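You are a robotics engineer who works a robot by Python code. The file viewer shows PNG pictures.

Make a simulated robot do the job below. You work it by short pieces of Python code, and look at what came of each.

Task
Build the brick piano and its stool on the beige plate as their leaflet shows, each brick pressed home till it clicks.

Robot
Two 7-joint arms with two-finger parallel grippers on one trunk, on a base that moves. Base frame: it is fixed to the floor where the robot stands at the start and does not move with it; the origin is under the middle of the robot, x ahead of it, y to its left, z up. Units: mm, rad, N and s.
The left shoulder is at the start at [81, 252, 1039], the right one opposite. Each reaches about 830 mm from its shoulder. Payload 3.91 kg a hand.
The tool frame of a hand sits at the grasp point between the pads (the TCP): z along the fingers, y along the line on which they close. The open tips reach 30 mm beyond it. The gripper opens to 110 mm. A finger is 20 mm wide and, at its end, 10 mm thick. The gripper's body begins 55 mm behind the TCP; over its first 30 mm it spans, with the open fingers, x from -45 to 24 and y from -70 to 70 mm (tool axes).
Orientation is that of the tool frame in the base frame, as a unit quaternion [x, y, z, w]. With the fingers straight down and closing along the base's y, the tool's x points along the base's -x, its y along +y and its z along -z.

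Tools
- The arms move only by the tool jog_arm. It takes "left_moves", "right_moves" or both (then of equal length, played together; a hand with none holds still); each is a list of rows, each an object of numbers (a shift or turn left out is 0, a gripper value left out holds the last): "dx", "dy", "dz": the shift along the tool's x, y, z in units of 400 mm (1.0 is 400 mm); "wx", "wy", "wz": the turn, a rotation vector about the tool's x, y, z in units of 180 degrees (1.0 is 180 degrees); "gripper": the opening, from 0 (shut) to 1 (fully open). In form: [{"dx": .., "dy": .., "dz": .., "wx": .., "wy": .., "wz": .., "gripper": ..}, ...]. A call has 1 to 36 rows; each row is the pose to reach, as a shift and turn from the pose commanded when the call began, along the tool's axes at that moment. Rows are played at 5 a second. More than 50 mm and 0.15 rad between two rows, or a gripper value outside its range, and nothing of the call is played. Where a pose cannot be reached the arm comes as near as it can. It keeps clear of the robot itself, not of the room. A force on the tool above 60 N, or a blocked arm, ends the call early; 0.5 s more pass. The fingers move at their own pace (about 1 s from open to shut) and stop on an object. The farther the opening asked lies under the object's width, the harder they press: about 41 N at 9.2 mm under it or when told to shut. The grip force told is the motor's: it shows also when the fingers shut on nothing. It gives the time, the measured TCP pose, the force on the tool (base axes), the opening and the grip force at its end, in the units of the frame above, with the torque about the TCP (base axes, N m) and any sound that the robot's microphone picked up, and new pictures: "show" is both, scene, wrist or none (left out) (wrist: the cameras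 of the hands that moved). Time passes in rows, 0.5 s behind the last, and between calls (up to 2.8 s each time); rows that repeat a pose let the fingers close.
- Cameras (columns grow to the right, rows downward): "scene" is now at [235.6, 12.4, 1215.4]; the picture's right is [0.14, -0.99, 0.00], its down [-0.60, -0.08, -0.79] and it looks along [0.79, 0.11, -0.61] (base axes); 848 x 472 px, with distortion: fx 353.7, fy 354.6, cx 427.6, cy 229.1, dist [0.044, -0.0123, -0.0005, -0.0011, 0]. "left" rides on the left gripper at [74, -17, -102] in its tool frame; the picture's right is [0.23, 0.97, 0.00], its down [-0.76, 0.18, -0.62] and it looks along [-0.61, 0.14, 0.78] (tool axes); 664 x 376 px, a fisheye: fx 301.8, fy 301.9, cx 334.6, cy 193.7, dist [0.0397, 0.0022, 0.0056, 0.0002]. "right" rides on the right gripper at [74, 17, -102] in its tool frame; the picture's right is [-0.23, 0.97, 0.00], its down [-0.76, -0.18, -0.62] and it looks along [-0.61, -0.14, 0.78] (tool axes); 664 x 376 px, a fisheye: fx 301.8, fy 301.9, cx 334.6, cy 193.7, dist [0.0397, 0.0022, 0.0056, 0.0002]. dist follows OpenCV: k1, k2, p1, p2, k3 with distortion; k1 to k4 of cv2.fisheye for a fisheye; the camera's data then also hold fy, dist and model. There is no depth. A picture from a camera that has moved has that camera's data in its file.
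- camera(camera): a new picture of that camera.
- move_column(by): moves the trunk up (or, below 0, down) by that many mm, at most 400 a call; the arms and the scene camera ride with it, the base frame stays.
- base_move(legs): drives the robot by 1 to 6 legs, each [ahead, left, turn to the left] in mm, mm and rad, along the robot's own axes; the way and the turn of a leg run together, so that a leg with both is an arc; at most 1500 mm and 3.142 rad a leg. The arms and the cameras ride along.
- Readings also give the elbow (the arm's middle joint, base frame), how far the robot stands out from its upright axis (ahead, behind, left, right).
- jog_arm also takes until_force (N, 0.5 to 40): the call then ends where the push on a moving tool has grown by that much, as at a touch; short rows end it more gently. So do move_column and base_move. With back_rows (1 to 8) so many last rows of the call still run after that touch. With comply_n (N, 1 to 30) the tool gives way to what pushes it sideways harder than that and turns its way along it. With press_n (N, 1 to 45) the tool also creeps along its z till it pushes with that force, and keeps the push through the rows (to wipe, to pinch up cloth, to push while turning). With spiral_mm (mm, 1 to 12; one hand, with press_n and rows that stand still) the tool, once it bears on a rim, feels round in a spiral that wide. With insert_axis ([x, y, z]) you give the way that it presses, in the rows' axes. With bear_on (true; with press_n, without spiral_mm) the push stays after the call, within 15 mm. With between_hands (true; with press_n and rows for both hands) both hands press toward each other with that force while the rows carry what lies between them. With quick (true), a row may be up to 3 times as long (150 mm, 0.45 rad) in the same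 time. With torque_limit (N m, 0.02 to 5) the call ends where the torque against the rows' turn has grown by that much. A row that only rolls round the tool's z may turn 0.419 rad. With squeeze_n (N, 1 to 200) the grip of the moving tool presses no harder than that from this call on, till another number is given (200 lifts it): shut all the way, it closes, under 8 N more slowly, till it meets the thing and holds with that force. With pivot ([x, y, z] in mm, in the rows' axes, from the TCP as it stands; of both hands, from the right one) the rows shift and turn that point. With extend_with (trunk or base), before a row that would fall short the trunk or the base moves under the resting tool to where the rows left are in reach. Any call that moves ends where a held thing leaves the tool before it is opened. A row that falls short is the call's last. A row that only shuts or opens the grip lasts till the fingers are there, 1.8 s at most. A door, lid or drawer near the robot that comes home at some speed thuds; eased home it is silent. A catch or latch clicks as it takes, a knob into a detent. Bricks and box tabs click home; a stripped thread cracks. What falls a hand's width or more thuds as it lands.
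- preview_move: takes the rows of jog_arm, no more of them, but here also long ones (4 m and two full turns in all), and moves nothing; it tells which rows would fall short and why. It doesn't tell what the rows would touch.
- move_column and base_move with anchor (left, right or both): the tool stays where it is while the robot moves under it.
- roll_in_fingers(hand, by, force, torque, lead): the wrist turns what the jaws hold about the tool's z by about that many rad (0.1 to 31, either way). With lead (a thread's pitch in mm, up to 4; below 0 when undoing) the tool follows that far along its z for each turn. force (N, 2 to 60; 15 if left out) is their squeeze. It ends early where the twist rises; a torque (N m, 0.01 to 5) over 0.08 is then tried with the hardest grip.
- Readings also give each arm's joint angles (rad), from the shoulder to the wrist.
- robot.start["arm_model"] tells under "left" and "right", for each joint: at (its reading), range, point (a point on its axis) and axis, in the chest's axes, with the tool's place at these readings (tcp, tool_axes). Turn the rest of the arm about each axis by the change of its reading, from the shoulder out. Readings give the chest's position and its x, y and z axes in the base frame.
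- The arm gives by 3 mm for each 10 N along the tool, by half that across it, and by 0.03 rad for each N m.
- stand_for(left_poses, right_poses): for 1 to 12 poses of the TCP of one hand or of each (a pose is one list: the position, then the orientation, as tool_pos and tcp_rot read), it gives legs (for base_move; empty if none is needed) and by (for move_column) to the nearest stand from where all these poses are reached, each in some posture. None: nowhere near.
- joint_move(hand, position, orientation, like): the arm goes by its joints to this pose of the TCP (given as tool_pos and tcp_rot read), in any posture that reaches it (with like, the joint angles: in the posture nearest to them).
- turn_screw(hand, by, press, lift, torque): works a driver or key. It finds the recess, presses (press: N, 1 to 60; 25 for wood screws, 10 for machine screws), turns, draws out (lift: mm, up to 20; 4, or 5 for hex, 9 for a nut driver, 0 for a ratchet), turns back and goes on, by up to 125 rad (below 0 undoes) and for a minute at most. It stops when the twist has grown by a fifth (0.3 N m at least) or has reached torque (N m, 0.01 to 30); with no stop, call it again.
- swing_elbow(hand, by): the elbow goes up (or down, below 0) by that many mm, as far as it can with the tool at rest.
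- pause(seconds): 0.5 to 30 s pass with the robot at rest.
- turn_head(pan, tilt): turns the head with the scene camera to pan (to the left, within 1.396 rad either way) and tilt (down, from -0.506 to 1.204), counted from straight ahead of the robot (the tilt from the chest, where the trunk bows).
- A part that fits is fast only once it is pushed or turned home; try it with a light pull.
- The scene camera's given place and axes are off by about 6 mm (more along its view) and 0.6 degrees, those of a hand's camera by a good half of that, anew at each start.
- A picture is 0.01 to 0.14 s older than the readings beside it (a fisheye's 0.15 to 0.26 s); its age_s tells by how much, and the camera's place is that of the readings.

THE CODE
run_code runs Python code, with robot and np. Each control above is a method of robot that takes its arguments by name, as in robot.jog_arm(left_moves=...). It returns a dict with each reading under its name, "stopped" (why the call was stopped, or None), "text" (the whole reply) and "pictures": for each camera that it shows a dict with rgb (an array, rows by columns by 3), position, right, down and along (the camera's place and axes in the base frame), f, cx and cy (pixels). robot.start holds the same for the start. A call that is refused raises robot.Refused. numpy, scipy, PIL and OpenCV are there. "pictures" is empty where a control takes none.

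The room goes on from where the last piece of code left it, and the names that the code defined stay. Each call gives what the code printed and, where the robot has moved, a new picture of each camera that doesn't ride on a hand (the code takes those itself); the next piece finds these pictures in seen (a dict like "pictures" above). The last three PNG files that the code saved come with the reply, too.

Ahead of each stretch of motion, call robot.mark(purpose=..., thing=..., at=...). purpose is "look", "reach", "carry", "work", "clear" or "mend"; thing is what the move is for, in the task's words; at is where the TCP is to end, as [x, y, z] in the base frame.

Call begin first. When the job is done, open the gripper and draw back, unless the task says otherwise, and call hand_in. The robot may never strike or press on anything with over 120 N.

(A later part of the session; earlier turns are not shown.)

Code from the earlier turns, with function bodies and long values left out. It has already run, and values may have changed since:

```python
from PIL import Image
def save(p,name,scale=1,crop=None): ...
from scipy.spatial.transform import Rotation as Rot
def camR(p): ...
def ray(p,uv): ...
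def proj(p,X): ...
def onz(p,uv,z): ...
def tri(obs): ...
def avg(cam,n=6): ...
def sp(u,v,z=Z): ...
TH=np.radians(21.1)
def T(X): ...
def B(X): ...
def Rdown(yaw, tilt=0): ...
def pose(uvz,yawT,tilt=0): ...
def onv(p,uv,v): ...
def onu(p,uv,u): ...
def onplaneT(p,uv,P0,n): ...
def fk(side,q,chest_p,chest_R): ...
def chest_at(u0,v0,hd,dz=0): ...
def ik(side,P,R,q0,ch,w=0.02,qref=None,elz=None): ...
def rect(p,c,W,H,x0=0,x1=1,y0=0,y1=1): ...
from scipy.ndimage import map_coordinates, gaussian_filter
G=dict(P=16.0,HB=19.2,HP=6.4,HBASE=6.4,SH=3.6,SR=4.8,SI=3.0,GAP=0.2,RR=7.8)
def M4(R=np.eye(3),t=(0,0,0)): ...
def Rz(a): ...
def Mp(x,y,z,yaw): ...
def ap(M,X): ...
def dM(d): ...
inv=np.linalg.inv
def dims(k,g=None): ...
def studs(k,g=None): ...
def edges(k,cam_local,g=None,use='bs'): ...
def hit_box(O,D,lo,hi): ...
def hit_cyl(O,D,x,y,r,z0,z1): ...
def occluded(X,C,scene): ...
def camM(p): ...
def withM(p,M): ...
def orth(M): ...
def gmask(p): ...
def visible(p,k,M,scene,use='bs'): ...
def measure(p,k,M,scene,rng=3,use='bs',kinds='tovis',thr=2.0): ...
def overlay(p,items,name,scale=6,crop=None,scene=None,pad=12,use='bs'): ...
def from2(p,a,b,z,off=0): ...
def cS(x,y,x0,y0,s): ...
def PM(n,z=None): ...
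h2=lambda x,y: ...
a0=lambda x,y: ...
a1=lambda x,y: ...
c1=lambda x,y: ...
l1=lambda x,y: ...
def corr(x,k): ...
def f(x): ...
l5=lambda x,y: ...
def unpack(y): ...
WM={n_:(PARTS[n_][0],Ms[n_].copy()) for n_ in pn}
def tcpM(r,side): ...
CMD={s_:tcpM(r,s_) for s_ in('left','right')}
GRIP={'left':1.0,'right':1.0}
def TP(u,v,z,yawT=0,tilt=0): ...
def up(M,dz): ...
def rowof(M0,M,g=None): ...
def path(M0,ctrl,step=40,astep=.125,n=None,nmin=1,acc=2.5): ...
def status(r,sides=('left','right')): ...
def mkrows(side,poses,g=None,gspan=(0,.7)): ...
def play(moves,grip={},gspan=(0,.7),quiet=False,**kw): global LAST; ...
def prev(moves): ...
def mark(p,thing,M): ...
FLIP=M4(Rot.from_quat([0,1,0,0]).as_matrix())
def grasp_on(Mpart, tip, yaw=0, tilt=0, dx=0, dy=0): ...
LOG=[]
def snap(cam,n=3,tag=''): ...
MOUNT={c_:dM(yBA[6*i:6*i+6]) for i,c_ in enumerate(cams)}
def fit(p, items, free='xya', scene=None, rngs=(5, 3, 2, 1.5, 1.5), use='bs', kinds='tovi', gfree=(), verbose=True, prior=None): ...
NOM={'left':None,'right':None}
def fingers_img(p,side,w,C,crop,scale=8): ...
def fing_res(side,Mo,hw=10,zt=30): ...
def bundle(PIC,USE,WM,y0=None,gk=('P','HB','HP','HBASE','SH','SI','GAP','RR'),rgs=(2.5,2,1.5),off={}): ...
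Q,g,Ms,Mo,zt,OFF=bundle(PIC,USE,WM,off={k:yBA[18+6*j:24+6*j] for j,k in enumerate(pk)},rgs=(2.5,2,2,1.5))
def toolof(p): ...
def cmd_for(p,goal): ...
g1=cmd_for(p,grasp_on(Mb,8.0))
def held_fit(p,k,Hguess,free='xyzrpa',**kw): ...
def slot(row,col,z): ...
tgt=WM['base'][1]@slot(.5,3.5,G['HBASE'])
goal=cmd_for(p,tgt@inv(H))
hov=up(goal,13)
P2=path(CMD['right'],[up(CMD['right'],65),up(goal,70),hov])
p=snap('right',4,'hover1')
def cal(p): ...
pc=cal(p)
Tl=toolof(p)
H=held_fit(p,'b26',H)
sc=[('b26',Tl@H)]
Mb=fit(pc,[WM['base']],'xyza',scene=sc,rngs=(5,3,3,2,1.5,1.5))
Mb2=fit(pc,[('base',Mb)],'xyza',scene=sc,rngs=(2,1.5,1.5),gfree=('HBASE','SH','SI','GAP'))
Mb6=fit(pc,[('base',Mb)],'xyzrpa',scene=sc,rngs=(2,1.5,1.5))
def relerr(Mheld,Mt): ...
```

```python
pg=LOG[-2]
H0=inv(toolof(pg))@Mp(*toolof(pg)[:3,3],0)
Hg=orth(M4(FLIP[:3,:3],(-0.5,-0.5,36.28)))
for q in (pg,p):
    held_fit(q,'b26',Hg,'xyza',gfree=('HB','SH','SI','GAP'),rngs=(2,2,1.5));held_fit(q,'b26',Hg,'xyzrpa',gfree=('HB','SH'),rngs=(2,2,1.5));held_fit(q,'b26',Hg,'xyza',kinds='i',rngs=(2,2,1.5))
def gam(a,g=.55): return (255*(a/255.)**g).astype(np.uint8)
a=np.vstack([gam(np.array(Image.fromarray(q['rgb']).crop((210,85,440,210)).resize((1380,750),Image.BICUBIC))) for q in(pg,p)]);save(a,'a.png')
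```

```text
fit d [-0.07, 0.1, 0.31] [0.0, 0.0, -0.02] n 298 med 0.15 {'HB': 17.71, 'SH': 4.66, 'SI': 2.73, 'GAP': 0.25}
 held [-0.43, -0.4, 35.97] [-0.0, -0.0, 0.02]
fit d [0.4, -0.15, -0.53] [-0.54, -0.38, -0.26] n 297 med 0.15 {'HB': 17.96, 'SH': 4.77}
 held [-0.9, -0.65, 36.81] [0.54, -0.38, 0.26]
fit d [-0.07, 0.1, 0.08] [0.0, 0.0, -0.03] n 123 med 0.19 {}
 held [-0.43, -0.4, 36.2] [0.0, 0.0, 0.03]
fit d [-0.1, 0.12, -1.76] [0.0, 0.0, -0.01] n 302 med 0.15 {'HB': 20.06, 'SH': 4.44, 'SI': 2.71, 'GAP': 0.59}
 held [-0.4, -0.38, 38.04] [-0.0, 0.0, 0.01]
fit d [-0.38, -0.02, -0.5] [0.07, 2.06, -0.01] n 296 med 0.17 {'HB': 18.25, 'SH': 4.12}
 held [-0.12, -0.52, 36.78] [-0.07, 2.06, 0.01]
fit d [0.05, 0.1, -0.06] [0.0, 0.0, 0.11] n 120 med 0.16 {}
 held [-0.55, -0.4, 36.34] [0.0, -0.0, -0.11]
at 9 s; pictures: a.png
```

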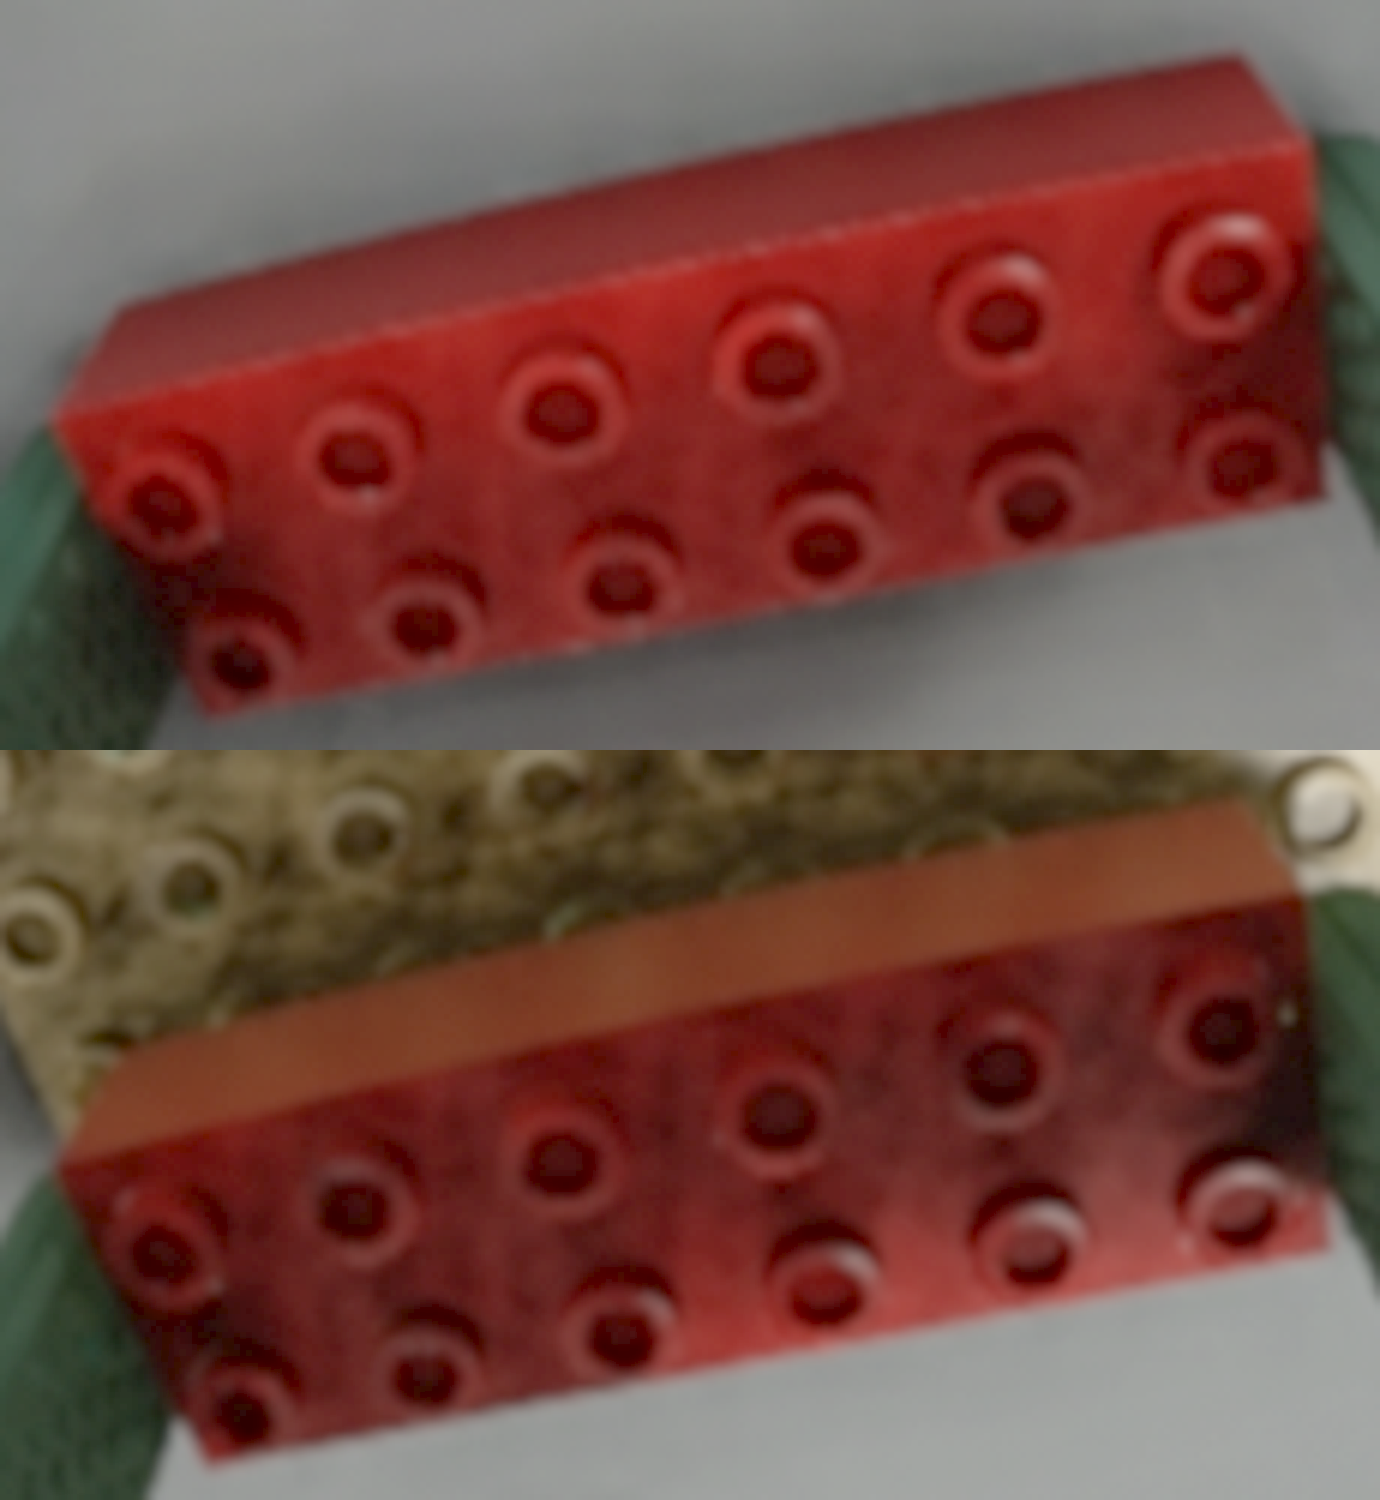

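```python
GAM=2.2
def lin(p):
    return [gaussian_filter((p['rgb'][...,c].astype(float)/255)**GAM,0.5) for c in range(3)]
def measure(p,k,M,scene,rng=3,use='bs',kinds='tovis',thr=1.5):
    P,Tn,K,ok=visible(p,k,M,scene,use);ok&=np.isin(K,list(kinds));idx=np.where(ok)[0]
    if len(idx)==0: return idx,np.zeros((0,2)),np.zeros((0,2)),np.zeros(0)
    X=ap(M,P[idx]);uv=proj(p,X);t=proj(p,X+0.3*Tn[idx]@M[:3,:3].T)-uv;t/=np.linalg.norm(t,axis=1,keepdims=True)+1e-9;nn=np.c_[-t[:,1],t[:,0]]
    if '_l' not in p: p['_l']=lin(p)
    s=np.arange(-rng-.75,rng+.76,.25);prof=0
    for dt in(-.7,0,.7):
        Q=uv[:,None]+s[None,:,None]*nn[:,None]+dt*t[:,None]
        prof=prof+np.stack([map_coordinates(f,[Q[...,1],Q[...,0]],order=1,mode='nearest') for f in p['_l']],-1)/3
    m=prof.mean(1,keepdims=True)+3e-4;prof=prof*255/GAM*m**(1/GAM-1)
    g=np.linalg.norm(prof[:,4:]-prof[:,:-4],axis=-1);s2=s[2:-2];g=gaussian_filter(g,(0,1))
    pk=np.zeros_like(g,bool);pk[:,1:-1]=(g[:,1:-1]>=g[:,:-2])&(g[:,1:-1]>g[:,2:])
    sc=np.where(pk,g*np.exp(-.5*(s2/(rng*.6))**2),0);j=np.clip(sc.argmax(1),1,g.shape[1]-2);ar=np.arange(len(j))
    y0,y1,y2=g[ar,j-1],g[ar,j],g[ar,j+1];off=s2[j]+.25*np.clip(.5*(y0-y2)/(y0-2*y1+y2-1e-9),-1,1)
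    good=(sc.max(1)>0)&(y1>thr);w=np.sqrt(np.minimum(y1,15)/15)
    return idx[good],(uv+off[:,None]*nn)[good],nn[good],w[good]
def cal(p):
    gmask(p);q=withM(p,orth(camM(p))@MOUNT[p['name']]);q['_l']=lin(p);return q
for GAM in(1.0,1.6,2.2):
  print(GAM)
  for q in (pg,p):
    held_fit(q,'b26',Hg,'xyza',gfree=('HB','SH','SI','GAP'),rngs=(2,2,1.5,1.5))
  fit(cal(p),[('base',Mb)],'xyza',scene=sc,rngs=(2,1.5,1.5),gfree=('HBASE','SH','SI','GAP'))
```

```text
1.0
fit d [-0.02, 0.09, -0.05] [0.0, 0.0, -0.02] n 308 med 0.13 {'HB': 18.21, 'SH': 4.48, 'SI': 2.82, 'GAP': 0.18}
 held [-0.48, -0.41, 36.33] [0.0, 0.0, 0.02]
fit d [-0.12, 0.14, -1.2] [0.0, 0.0, -0.01] n 298 med 0.13 {'HB': 19.61, 'SH': 4.43, 'SI': 2.82, 'GAP': 0.49}
 held [-0.38, -0.36, 37.48] [-0.0, 0.0, 0.01]
fit d [0.04, -0.02, -0.05] [0.0, 0.0, 0.01] n 351 med 0.16 {'HBASE': 4.75, 'SH': 4.41, 'SI': 2.78, 'GAP': 0.12}
1.6
fit d [0.0, 0.07, -0.66] [0.0, 0.0, -0.04] n 306 med 0.11 {'HB': 18.8, 'SH': 4.46, 'SI': 2.92, 'GAP': 0.21}
 held [-0.5, -0.43, 36.94] [-0.0, 0.0, 0.04]
fit d [-0.08, 0.14, -0.6] [0.0, 0.0, -0.02] n 292 med 0.12 {'HB': 19.02, 'SH': 4.39, 'SI': 2.94, 'GAP': 0.36}
 held [-0.42, -0.36, 36.88] [-0.0, -0.0, 0.02]
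fit d [0.02, -0.0, -0.06] [0.0, 0.0, 0.03] n 350 med 0.14 {'HBASE': 4.74, 'SH': 4.46, 'SI': 2.89, 'GAP': 0.21}
2.2
fit d [-0.02, 0.08, -1.0] [0.0, 0.0, -0.06] n 298 med 0.12 {'HB': 19.17, 'SH': 4.47, 'SI': 2.98, 'GAP': 0.23}
 held [-0.48, -0.42, 37.28] [0.0, 0.0, 0.06]
fit d [-0.08, 0.13, -0.07] [0.0, 0.0, -0.02] n 290 med 0.12 {'HB': 18.56, 'SH': 4.34, 'SI': 3.03, 'GAP': 0.27}
 held [-0.42, -0.37, 36.35] [0.0, -0.0, 0.02]
fit d [0.01, 0.01, -0.08] [0.0, 0.0, 0.05] n 348 med 0.15 {'HBASE': 4.72, 'SH': 4.54, 'SI': 2.96, 'GAP': 0.28}
at 9 s; pictures: none, as the robot has not moved
```

```python
GAM=1.8;G.update(HB=19.2,SH=4.45,SI=2.95,GAP=0.25,HBASE=4.8)
for q in LOG: q.pop('_l',None)
H=held_fit(p,'b26',orth(M4(FLIP[:3,:3],(-0.45,-0.4,37.3))),'xyza',rngs=(2,1.5,1.5))
Mb=fit(cal(p),[('base',Mb)],'xyza',scene=[('b26',Tl@H)],rngs=(2,1.5,1.5));WM['base']=('base',Mb)
tgt=Mb@slot(.5,3.5,G['HBASE']);relerr(Tl@H,tgt)
goal=cmd_for(p,tgt@inv(H));print(T(goal[:3,3]),T(CMD['right'][:3,3]))
r=play({'right':path(CMD['right'],[up(goal,6.5)],n=2)})
p=snap('right',4,'low1');Tl=toolof(p)
H=held_fit(p,'b26',H,'xyza',rngs=(2,1.5,1.5))
Mb=fit(cal(p),[('base',Mb)],'xyza',scene=[('b26',Tl@H)],rngs=(3,2,1.5,1.5))
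relerr(Tl@H,Mb@slot(.5,3.5,G['HBASE']));overlay(cal(p),[('base',Mb),('b26',Tl@H)],'a.png',6)
```

```text
fit d [0.21, -0.01, -0.09] [0.0, 0.0, -0.01] n 290 med 0.17 {}
 held [-0.66, -0.41, 37.39] [-0.0, -0.0, 0.01]
fit d [0.02, 0.0, -0.1] [0.0, 0.0, 0.04] n 346 med 0.14 {}
 held vs slot [1.53, -1.09, 11.79] [0.4, 0.06, 0.24]
[ 684.7 -252.9  817.6] [ 686.3 -254.3  829.4]
t 9.8 stopped: None
right T [ 685.8 -251.6  824.5] vs cmd [1.1 1.4 0.4] [0.03, 0.16, 0.12] F [ 0.8  0.3 -0.3] tq [-0.04, 0.04, 0.02] w 94.6 gf 41.3 elbow [ 489. -487. 1023.] q [2.1, 0.44, -1.58, 1.78, -1.62, 1.55, -2.16]
  >> right joints allow a turn about the tool's z of: [5.061, -0.698]
  stands out [542.0, 316.0, 564.0, 426.0] chest [300.3, 86.4, 1051.1]
fit d [0.01, -0.01, -0.02] [0.0, 0.0, -0.01] n 287 med 0.17 {}
 held [-0.67, -0.43, 37.42] [-0.0, 0.0, 0.03]
fit d [-0.01, -0.65, 1.03] [0.0, 0.0, -0.49] n 358 med 0.22 {}
 held vs slot [0.24, 0.04, 4.91] [-0.03, 0.1, 0.09]
at 10 s; pictures: scene, a.png
```

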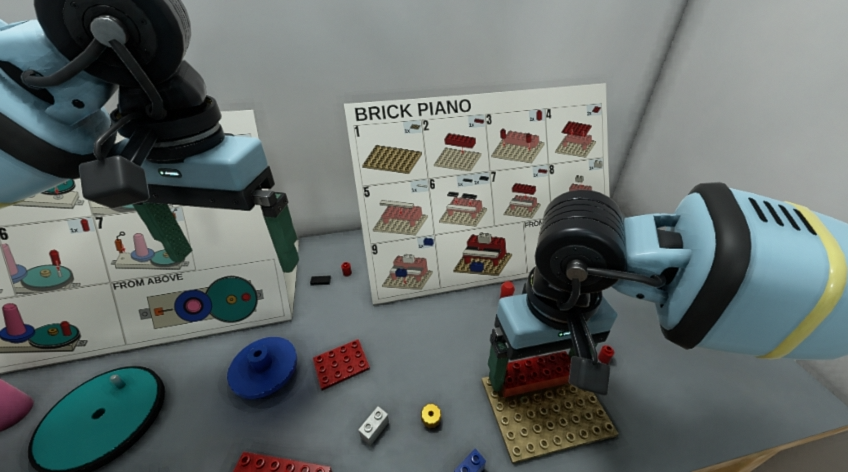

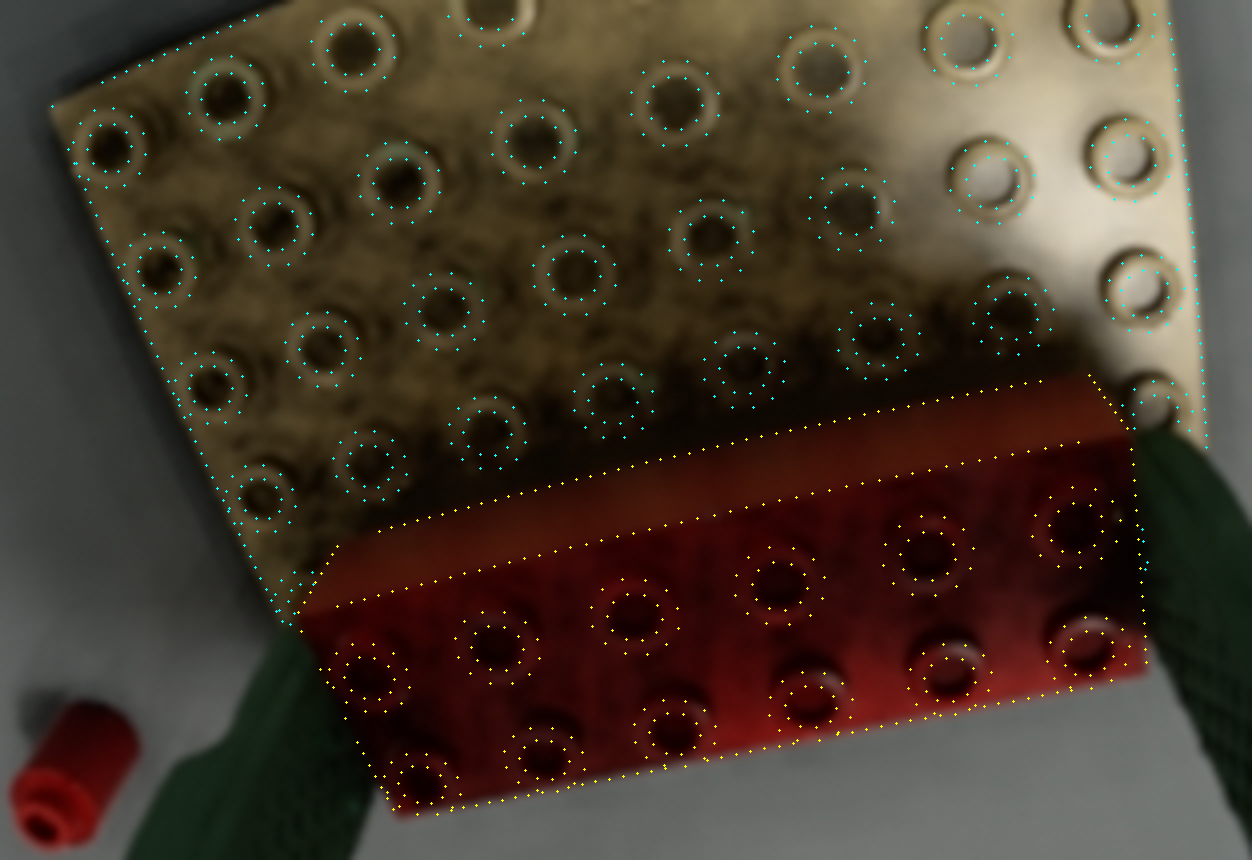

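```python
mark('work','red 2x6 brick (step 2)',goal)
r=play({'right':[CMD['right']]*7},press_n=25)
print(r['text'])
p=snap('right',4,'pressed1');Tl=toolof(p)
H=held_fit(p,'b26',H,'xyza',rngs=(3,2,1.5,1.5))
Mb=fit(cal(p),[('base',Mb)],'xyza',scene=[('b26',Tl@H)],rngs=(4,3,2,1.5,1.5))
relerr(Tl@H,Mb@slot(.5,3.5,G['HBASE']));overlay(cal(p),[('base',Mb),('b26',Tl@H)],'a.png',6)
```

```text
t 11.3 stopped: None
right T [ 684.9 -252.1  823.5] vs cmd [ 0.1  0.9 -0.6] [-0.0, -0.31, 0.23] F [-3.3 -2.8 25.5] tq [-0.14, 0.1, -0.02] w 94.6 gf 40.6 elbow [ 489. -491. 1020.] q [2.1, 0.44, -1.58, 1.78, -1.63, 1.55, -2.16]
  >> right joints allow a turn about the tool's z of: [5.236, -0.698]
  stands out [541.0, 317.0, 564.0, 427.0] chest [298.1, 86.5, 1050.4]
time_s: 11.3
left_tool_pos: [719.4, 351.6, 985.3]
left_tcp_rot: [-0.002, 1.0, 0.0, 0.001]
left_contact_force: [-0.5, 0.0, 0.9]
left_mean force: [0.19, -0.04, 0.07]
left_torque: [-0.01, 0.0, 0.01]
left_width: 110.1
left_grasp_force: 0.0
left_joint angles: [2.108, 0.859, -1.084, 1.878, -1.457, 2.009, -2.105]
left_elbow: [553.8, 574.7, 1039.6]
right_tool_pos: [729.7, 11.4, 823.5]
right_tcp_rot: [-0.176, 0.984, 0.001, 0.002]
right_contact_force: [-2.1, -3.8, 25.5]
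right_mean force: [-1.85, -2.89, 19.24]
right_torque: [-0.14, 0.1, -0.02]
right_width: 94.6
right_grasp_force: 40.6
right_joint angles: [2.098, 0.445, -1.578, 1.777, -1.63, 1.548, -2.161]
right_elbow: [633.1, -282.3, 1020.1]
right joints allow a turn about the tool's z of: [5.236, -0.698]
trunk travel left (down, up): [-300.0, 214.0]
robot x, y, heading: [238.1, 86.5, 0.007]
stands out: [541.0, 317.0, 564.0, 427.0]
chest position: [298.1, 86.5, 1050.4]
chest axes: [[0.834, 0.0025, -0.5518], [-0.0029, 1.0, 0.0001], [0.5518, 0.0015, 0.834]]
head pan, tilt: [0.136, 0.653]
fit d [-0.0, 0.01, 0.01] [0.0, 0.0, 0.0] n 289 med 0.19 {}
 held [-0.67, -0.41, 37.4] [-0.0, 0.0, 0.02]
fit d [-1.37, -1.05, 0.24] [0.0, 0.0, 0.14] n 356 med 0.14 {}
 held vs slot [0.31, 0.03, 2.55] [0.1, -0.15, 0.04]
at 11 s; pictures: scene, a.png
```

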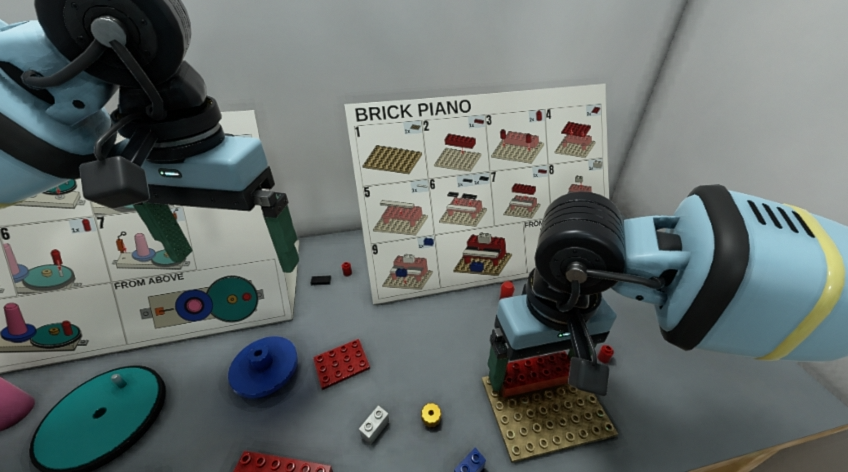

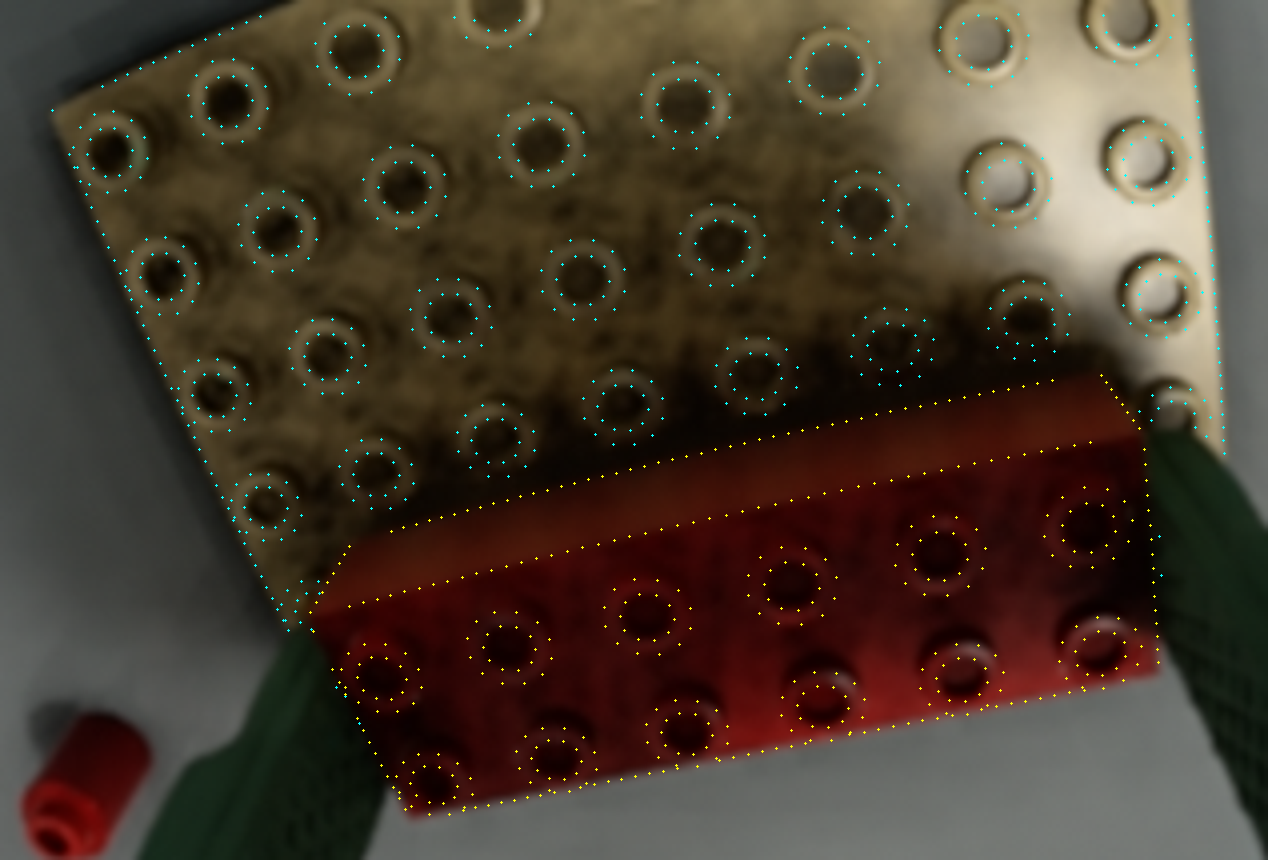

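```python
r=play({'right':[CMD['right']]*7},press_n=42)
def check(side,k,row,col,z,tag,name='a.png',extra=[],hfree='xyza'):
    global H,Mb,p,Tl
    p=snap(side,4,tag);Tl=toolof(p)
    H=held_fit(p,k,H,hfree,rngs=(3,2,1.5,1.5))
    Mb=fit(cal(p),[('base',Mb)]+[(kk,Mb@S_) for kk,S_ in extra],'xyza',scene=[(k,Tl@H)],rngs=(4,3,2,1.5,1.5))
    E=relerr(Tl@H,Mb@slot(row,col,z));overlay(cal(p),[('base',Mb),(k,Tl@H)]+[(kk,Mb@S_) for kk,S_ in extra],name,6);return E
E=check('right','b26',.5,3.5,G['HBASE'],'pressed2')
```

```text
t 12.9 stopped: None
right T [ 686.1 -253.2  820.3] vs cmd [ 1.3 -0.2 -3.8] [0.02, -0.42, 0.23] F [-5.4 -4.  41.2] tq [-0.24, 0.22, -0.05] w 94.4 gf 40.4 elbow [ 490. -487. 1019.] q [2.09, 0.44, -1.58, 1.77, -1.64, 1.54, -2.16]
  >> right joints allow a turn about the tool's z of: [5.236, -0.698]
  >> heard: click
  stands out [541.0, 317.0, 564.0, 426.0] chest [298.1, 87.2, 1050.9]
fit d [-0.0, -0.01, 0.03] [0.0, 0.0, -0.02] n 283 med 0.19 {}
 held [-0.66, -0.43, 37.37] [-0.0, -0.0, 0.04]
fit d [-0.47, 1.67, 0.91] [0.0, 0.0, -0.06] n 359 med 0.16 {}
 held vs slot [0.33, 0.05, -0.2] [-0.06, -0.13, 0.01]
at 13 s; pictures: scene, a.png
```

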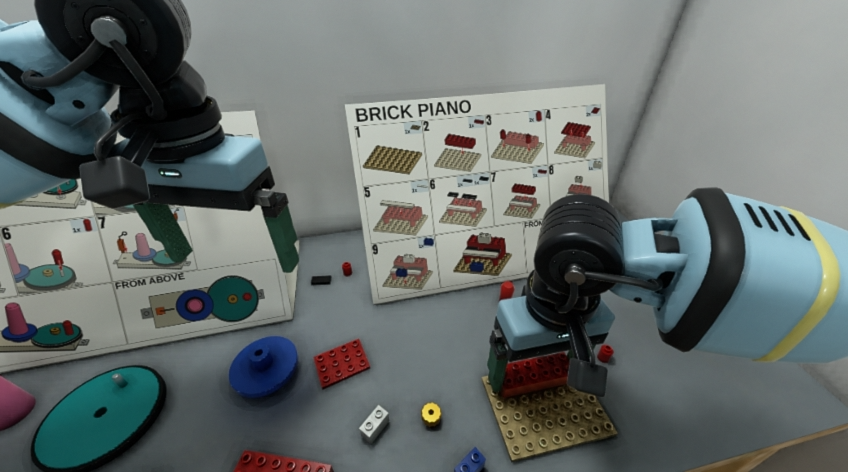

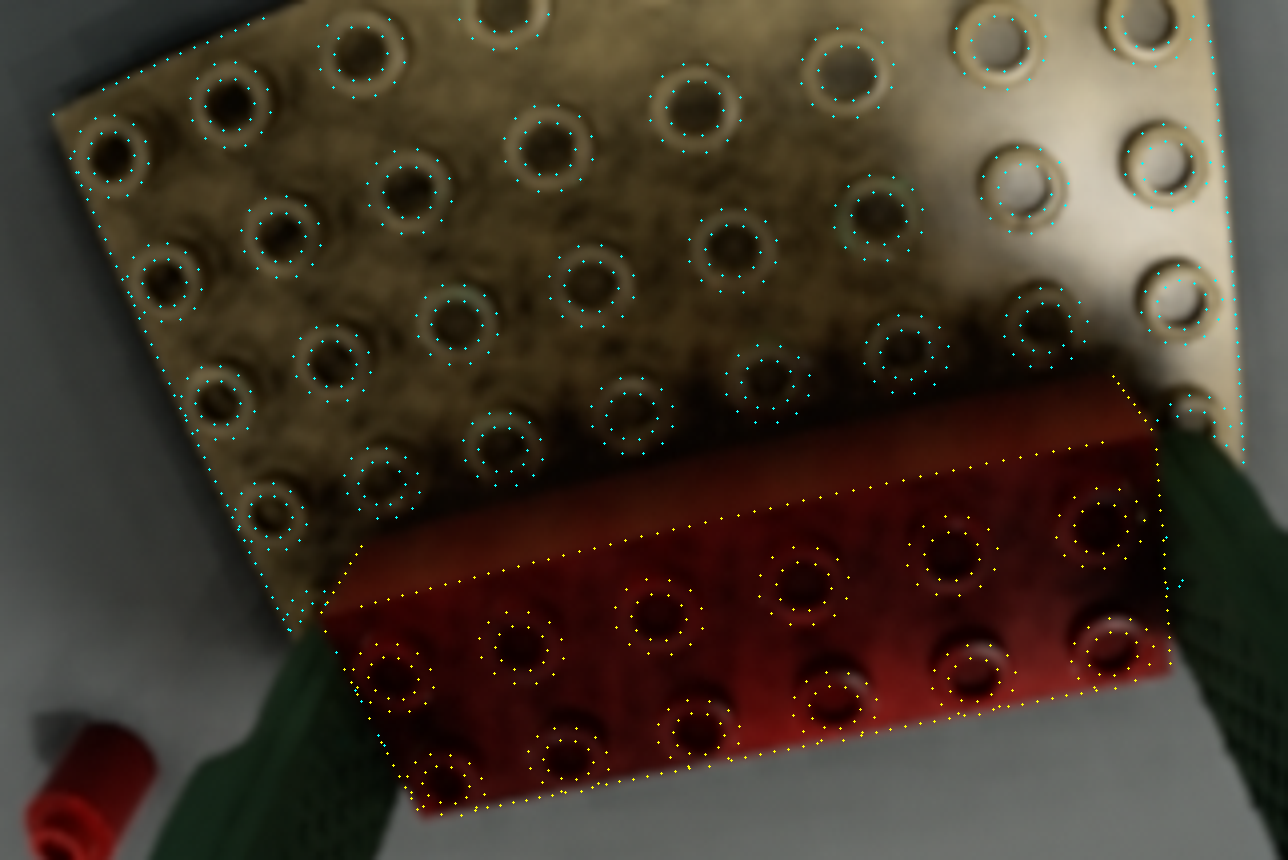

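```python
r=robot.pause(seconds=0.5);LAST=r;status(r,['right']);print(r['right_mean force'])
print(T(Mb[:3,3]),np.degrees(np.arctan2(Mb[1,0],Mb[0,0])-TH))
```

```text
t 13.4 stopped: None
right T [ 686.1 -253.2  820.3] vs cmd [ 1.3 -0.2 -3.8] [0.02, -0.42, 0.23] F [-6.5 -3.8 41.9] tq [-0.19, 0.22, -0.07] w 94.4 gf 41.4 elbow [ 490. -487. 1019.] q [2.09, 0.44, -1.58, 1.77, -1.64, 1.54, -2.16]
  stands out [541.0, 317.0, 564.0, 426.0] chest [298.2, 87.2, 1050.9]
[-4.23, -6.28, 41.01]
[ 652.9 -251.5  778.2] -0.8219236510486232
at 13 s; pictures: scene
```

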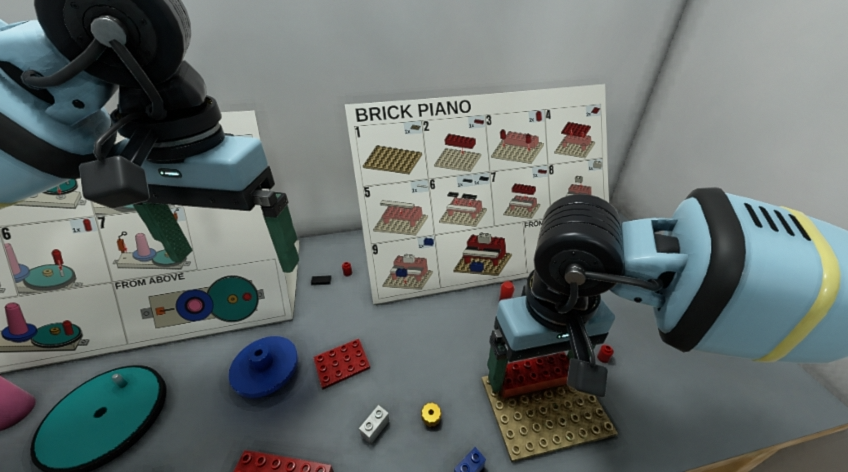

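```python
G.update(HBASE=6.4,HP=6.4);ZT=776.5
for n_ in WM: WM[n_][1][2,3]=ZT
WM['base']=('base',Mp(*B([653.8,-251.8,0])[:2],ZT,TH+np.radians(-0.6)))
CMD['right'][:3,3]+=B([1.0,1.15,0.8]);CMD['right'][2,3]=820.2-0.3*41
mark('clear','red 2x6 brick (step 2)',up(CMD['right'],60))
r=play({'right':[up(CMD['right'],9)]})
```

```text
t 13.9 stopped: None
right T [ 686.2 -253.2  820.4] vs cmd [ 0.4 -1.4  3.5] [-0.0, -0.31, 0.23] F [-4.2 -1.9 21.4] tq [-0.19, 0.07, -0.05] w 94.4 gf 41.2 elbow [ 490. -487. 1019.] q [2.09, 0.44, -1.58, 1.78, -1.64, 1.55, -2.16]
  >> right joints allow a turn about the tool's z of: [5.236, -0.698]
  stands out [541.0, 316.0, 564.0, 427.0] chest [299.4, 86.4, 1051.1]
at 14 s; pictures: scene
```

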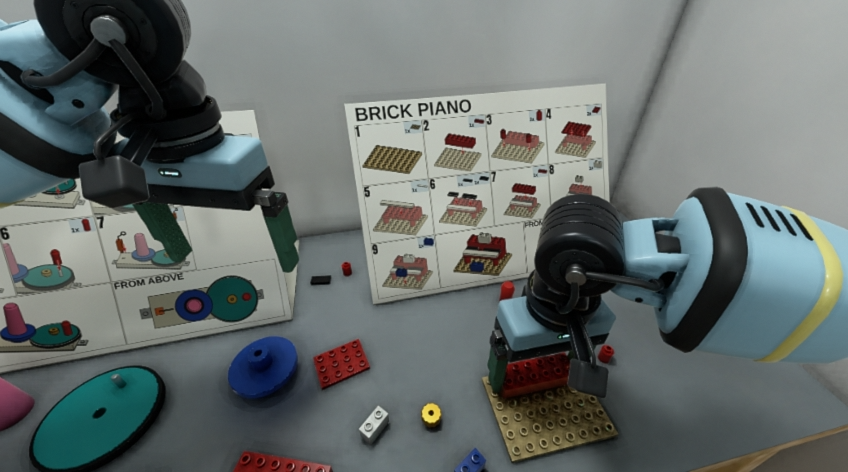

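```python
CMD['right'][2,3]=820.3-9.7;CMD['right'][:3,3]+=B([0.2,-0.6,0])
def run(seq,quiet=False,**kw):
    # seq: {side:[(pose,grip or None),...]}
    global LAST
    n=max(len(v) for v in seq.values());a={}
    for s_,ps in seq.items():
        ps=list(ps)+[(ps[-1][0],None)]*(n-len(ps));a[s_+'_moves']=[rowof(CMD[s_],M,g) for M,g in ps]
    r=robot.jog_arm(**a,**kw);LAST=r
    for s_,ps in seq.items():
        CMD[s_]=orth(ps[-1][0]);gs=[g for M,g in ps if g is not None]
        if gs: GRIP[s_]=gs[-1]
    if not quiet: status(r,list(seq))
    return r
def withg(poses,g0=None,g1=None,span=(0,1)):
    n=len(poses)
    return [(M,None if g1 is None else g0+(g1-g0)*float(np.clip(((i+1)/n-span[0])/(span[1]-span[0]),0,1))) for i,M in enumerate(poses)]
def toolof(p,w=0.35):
    C=p['cmd'][p['name']];Rd=orth(camM(p))@inv(NOM[p['name']]);E=inv(C)@Rd
    d=np.r_[E[:3,3],Rot.from_matrix(E[:3,:3]).as_rotvec()]
    ww=np.full(6,w)
    if np.abs(d[:3]).max()>2.2: ww[:3]=1
    return orth(C@dM(d*ww))
def cal(p):
    gmask(p);q=withM(p,toolof(p)@NOM[p['name']]@MOUNT[p['name']]);q['_l']=lin(p);return q
BUILT=[('b26',slot(.5,3.5,6.4))]
yb=np.arctan2(WM['base'][1][1,0],WM['base'][1][0,0])
Mr=Mp(*WM['r1'][1][:3,3],yb);WM['r1']=('rnd',Mr)
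g2=grasp_on(Mr,8);h2_=up(g2,24)
U=up(CMD['right'],9.5)
P=path(U,[up(U,55),up(g2,65),h2_],step=32)
print([T(M[:3,3]).round().tolist() for M in P])
mark('clear','red 2x6 brick (step 2)',up(U,40))
r=run({'right':[(U,None),(U,1.0)]},quiet=True)
mark('reach','round red brick, right leg (step 3)',g2)
r=run({'right':withg(P,1.0,0.36,(.25,.8))})
p=snap('right',4,'hover r1');save(p,'r.png',2)
overlay(cal(p),[WM['r1'],WM['base']]+[(k,WM['base'][1]@S_) for k,S_ in BUILT],'a.png',6)
```

```text
[[686.0, -253.0, 831.0], [686.0, -259.0, 852.0], [688.0, -279.0, 871.0], [690.0, -305.0, 877.0], [692.0, -333.0, 875.0], [694.0, -355.0, 860.0], [695.0, -360.0, 844.0], [695.0, -360.0, 838.0]]
t 16.6 stopped: None
right T [ 694.2 -360.5  837.1] vs cmd [-0.4 -0.2 -1.4] [0.11, 0.02, -0.01] F [ 0.6  0.3 -0.3] tq [-0.04, -0.01, -0.02] w 39.6 gf 0.1 elbow [ 441. -533. 1024.] q [2.1, 0.65, -1.53, 1.71, -1.61, 1.58, -2.43]
  >> right joints allow a turn about the tool's z of: [5.411, -0.524]
  stands out [590.0, 316.0, 564.0, 495.0] chest [300.3, 86.4, 1050.6]
at 17 s; pictures: scene, r.png, a.png
```

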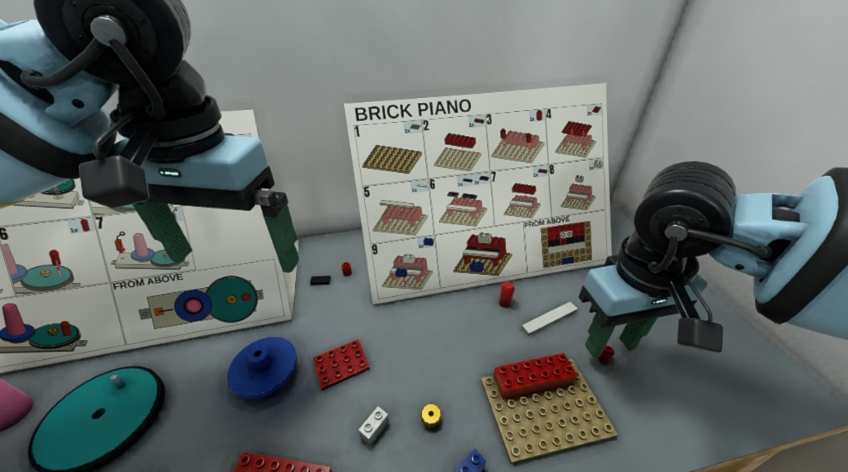

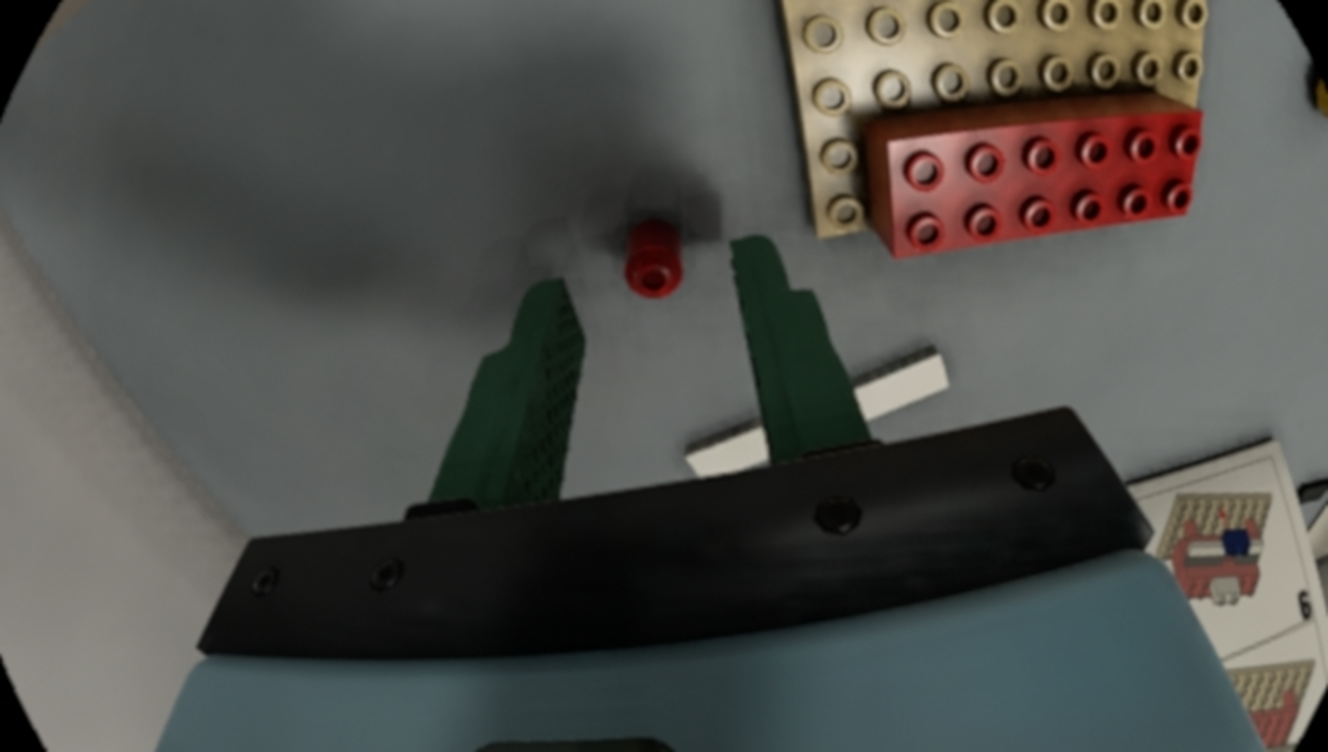

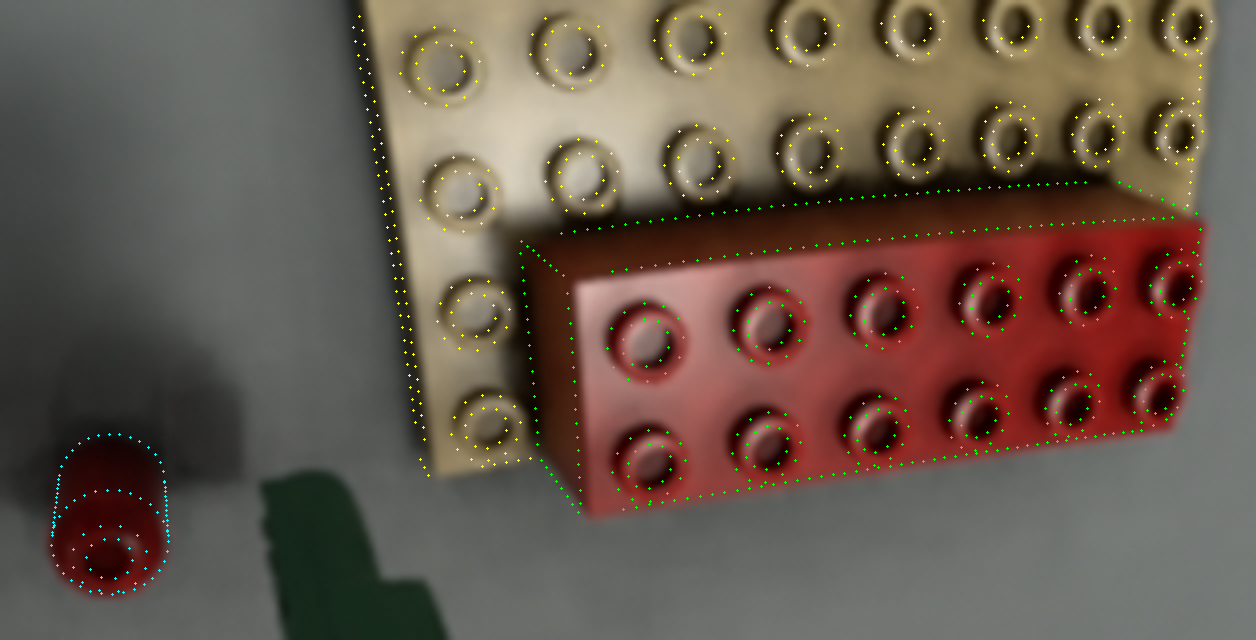

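```python
def asm(Mb): return [('base',Mb)]+[(k,Mb@S_) for k,S_ in BUILT]
pc=cal(p)
Mb=fit(pc,asm(WM['base'][1]),'xyza',rngs=(3,2,1.5,1.5));print(T(Mb[:3,3]))
Mb6=fit(pc,asm(Mb),'xyzrpa',rngs=(2,1.5,1.5))
Mr=WM['r1'][1].copy();Mr[2,3]=Mb[2,3]
Mr=fit(pc,[('rnd',Mr)],'xy',rngs=(3,2,1.5,1.5),gfree=('RR',));print(T(Mr[:3,3]))
g2=cmd_for(p,grasp_on(Mr,8));print(T(g2[:3,3]))
r=run({'right':withg(path(CMD['right'],[up(g2,8),g2],step=14))+[(g2,0)]})
p=snap('right',4,'grip r1');save(p,'r.png',2)
pc=cal(p);Mb=fit(pc,asm(Mb),'xyza',rngs=(3,2,1.5,1.5));print(T(Mb[:3,3]))
Mr[2,3]=Mb[2,3];Mr=fit(pc,[('rnd',Mr)],'xy',rngs=(3,2,1.5,1.5));H=inv(toolof(p))@Mr;print(H[:3,3])
overlay(pc,[('rnd',Mr)],'a.png',12,pad=25)
```

```text
fit d [0.92, 1.23, -0.29] [0.0, 0.0, -0.09] n 526 med 0.24 {}
[ 654.7 -250.6  776.2]
fit d [-0.0, 0.05, -0.02] [0.13, 0.16, 0.08] n 528 med 0.24 {}
fit d [0.44, -0.5, 0.0] [0.0, 0.0, 0.0] n 82 med 0.2 {'RR': 7.68}
[ 695.  -360.8  776.2]
[ 695.4 -360.9  814.8]
t 18.4 stopped: None
right T [ 695.7 -360.   812.7] vs cmd [ 0.3  0.9 -2.1] [0.17, -0.09, -0.03] F [-0.2  0.2  0.3] tq [0.0, -0.02, 0.03] w 14.5 gf 40.8 elbow [ 439. -532. 1016.] q [2.08, 0.64, -1.57, 1.7, -1.64, 1.53, -2.44]
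  >> right joints allow a turn about the tool's z of: [5.411, -0.524]
  stands out [591.0, 315.0, 564.0, 493.0] chest [300.2, 86.4, 1050.8]
fit d [0.41, -0.49, 1.66] [0.0, 0.0, -0.12] n 537 med 0.25 {}
[ 655.1 -251.1  777.9]
fit d [0.62, -0.44, 0.0] [0.0, 0.0, 0.0] n 48 med 0.21 {}
[-0.2 -0.7 36.3]
at 18 s; pictures: scene, r.png, a.png
```

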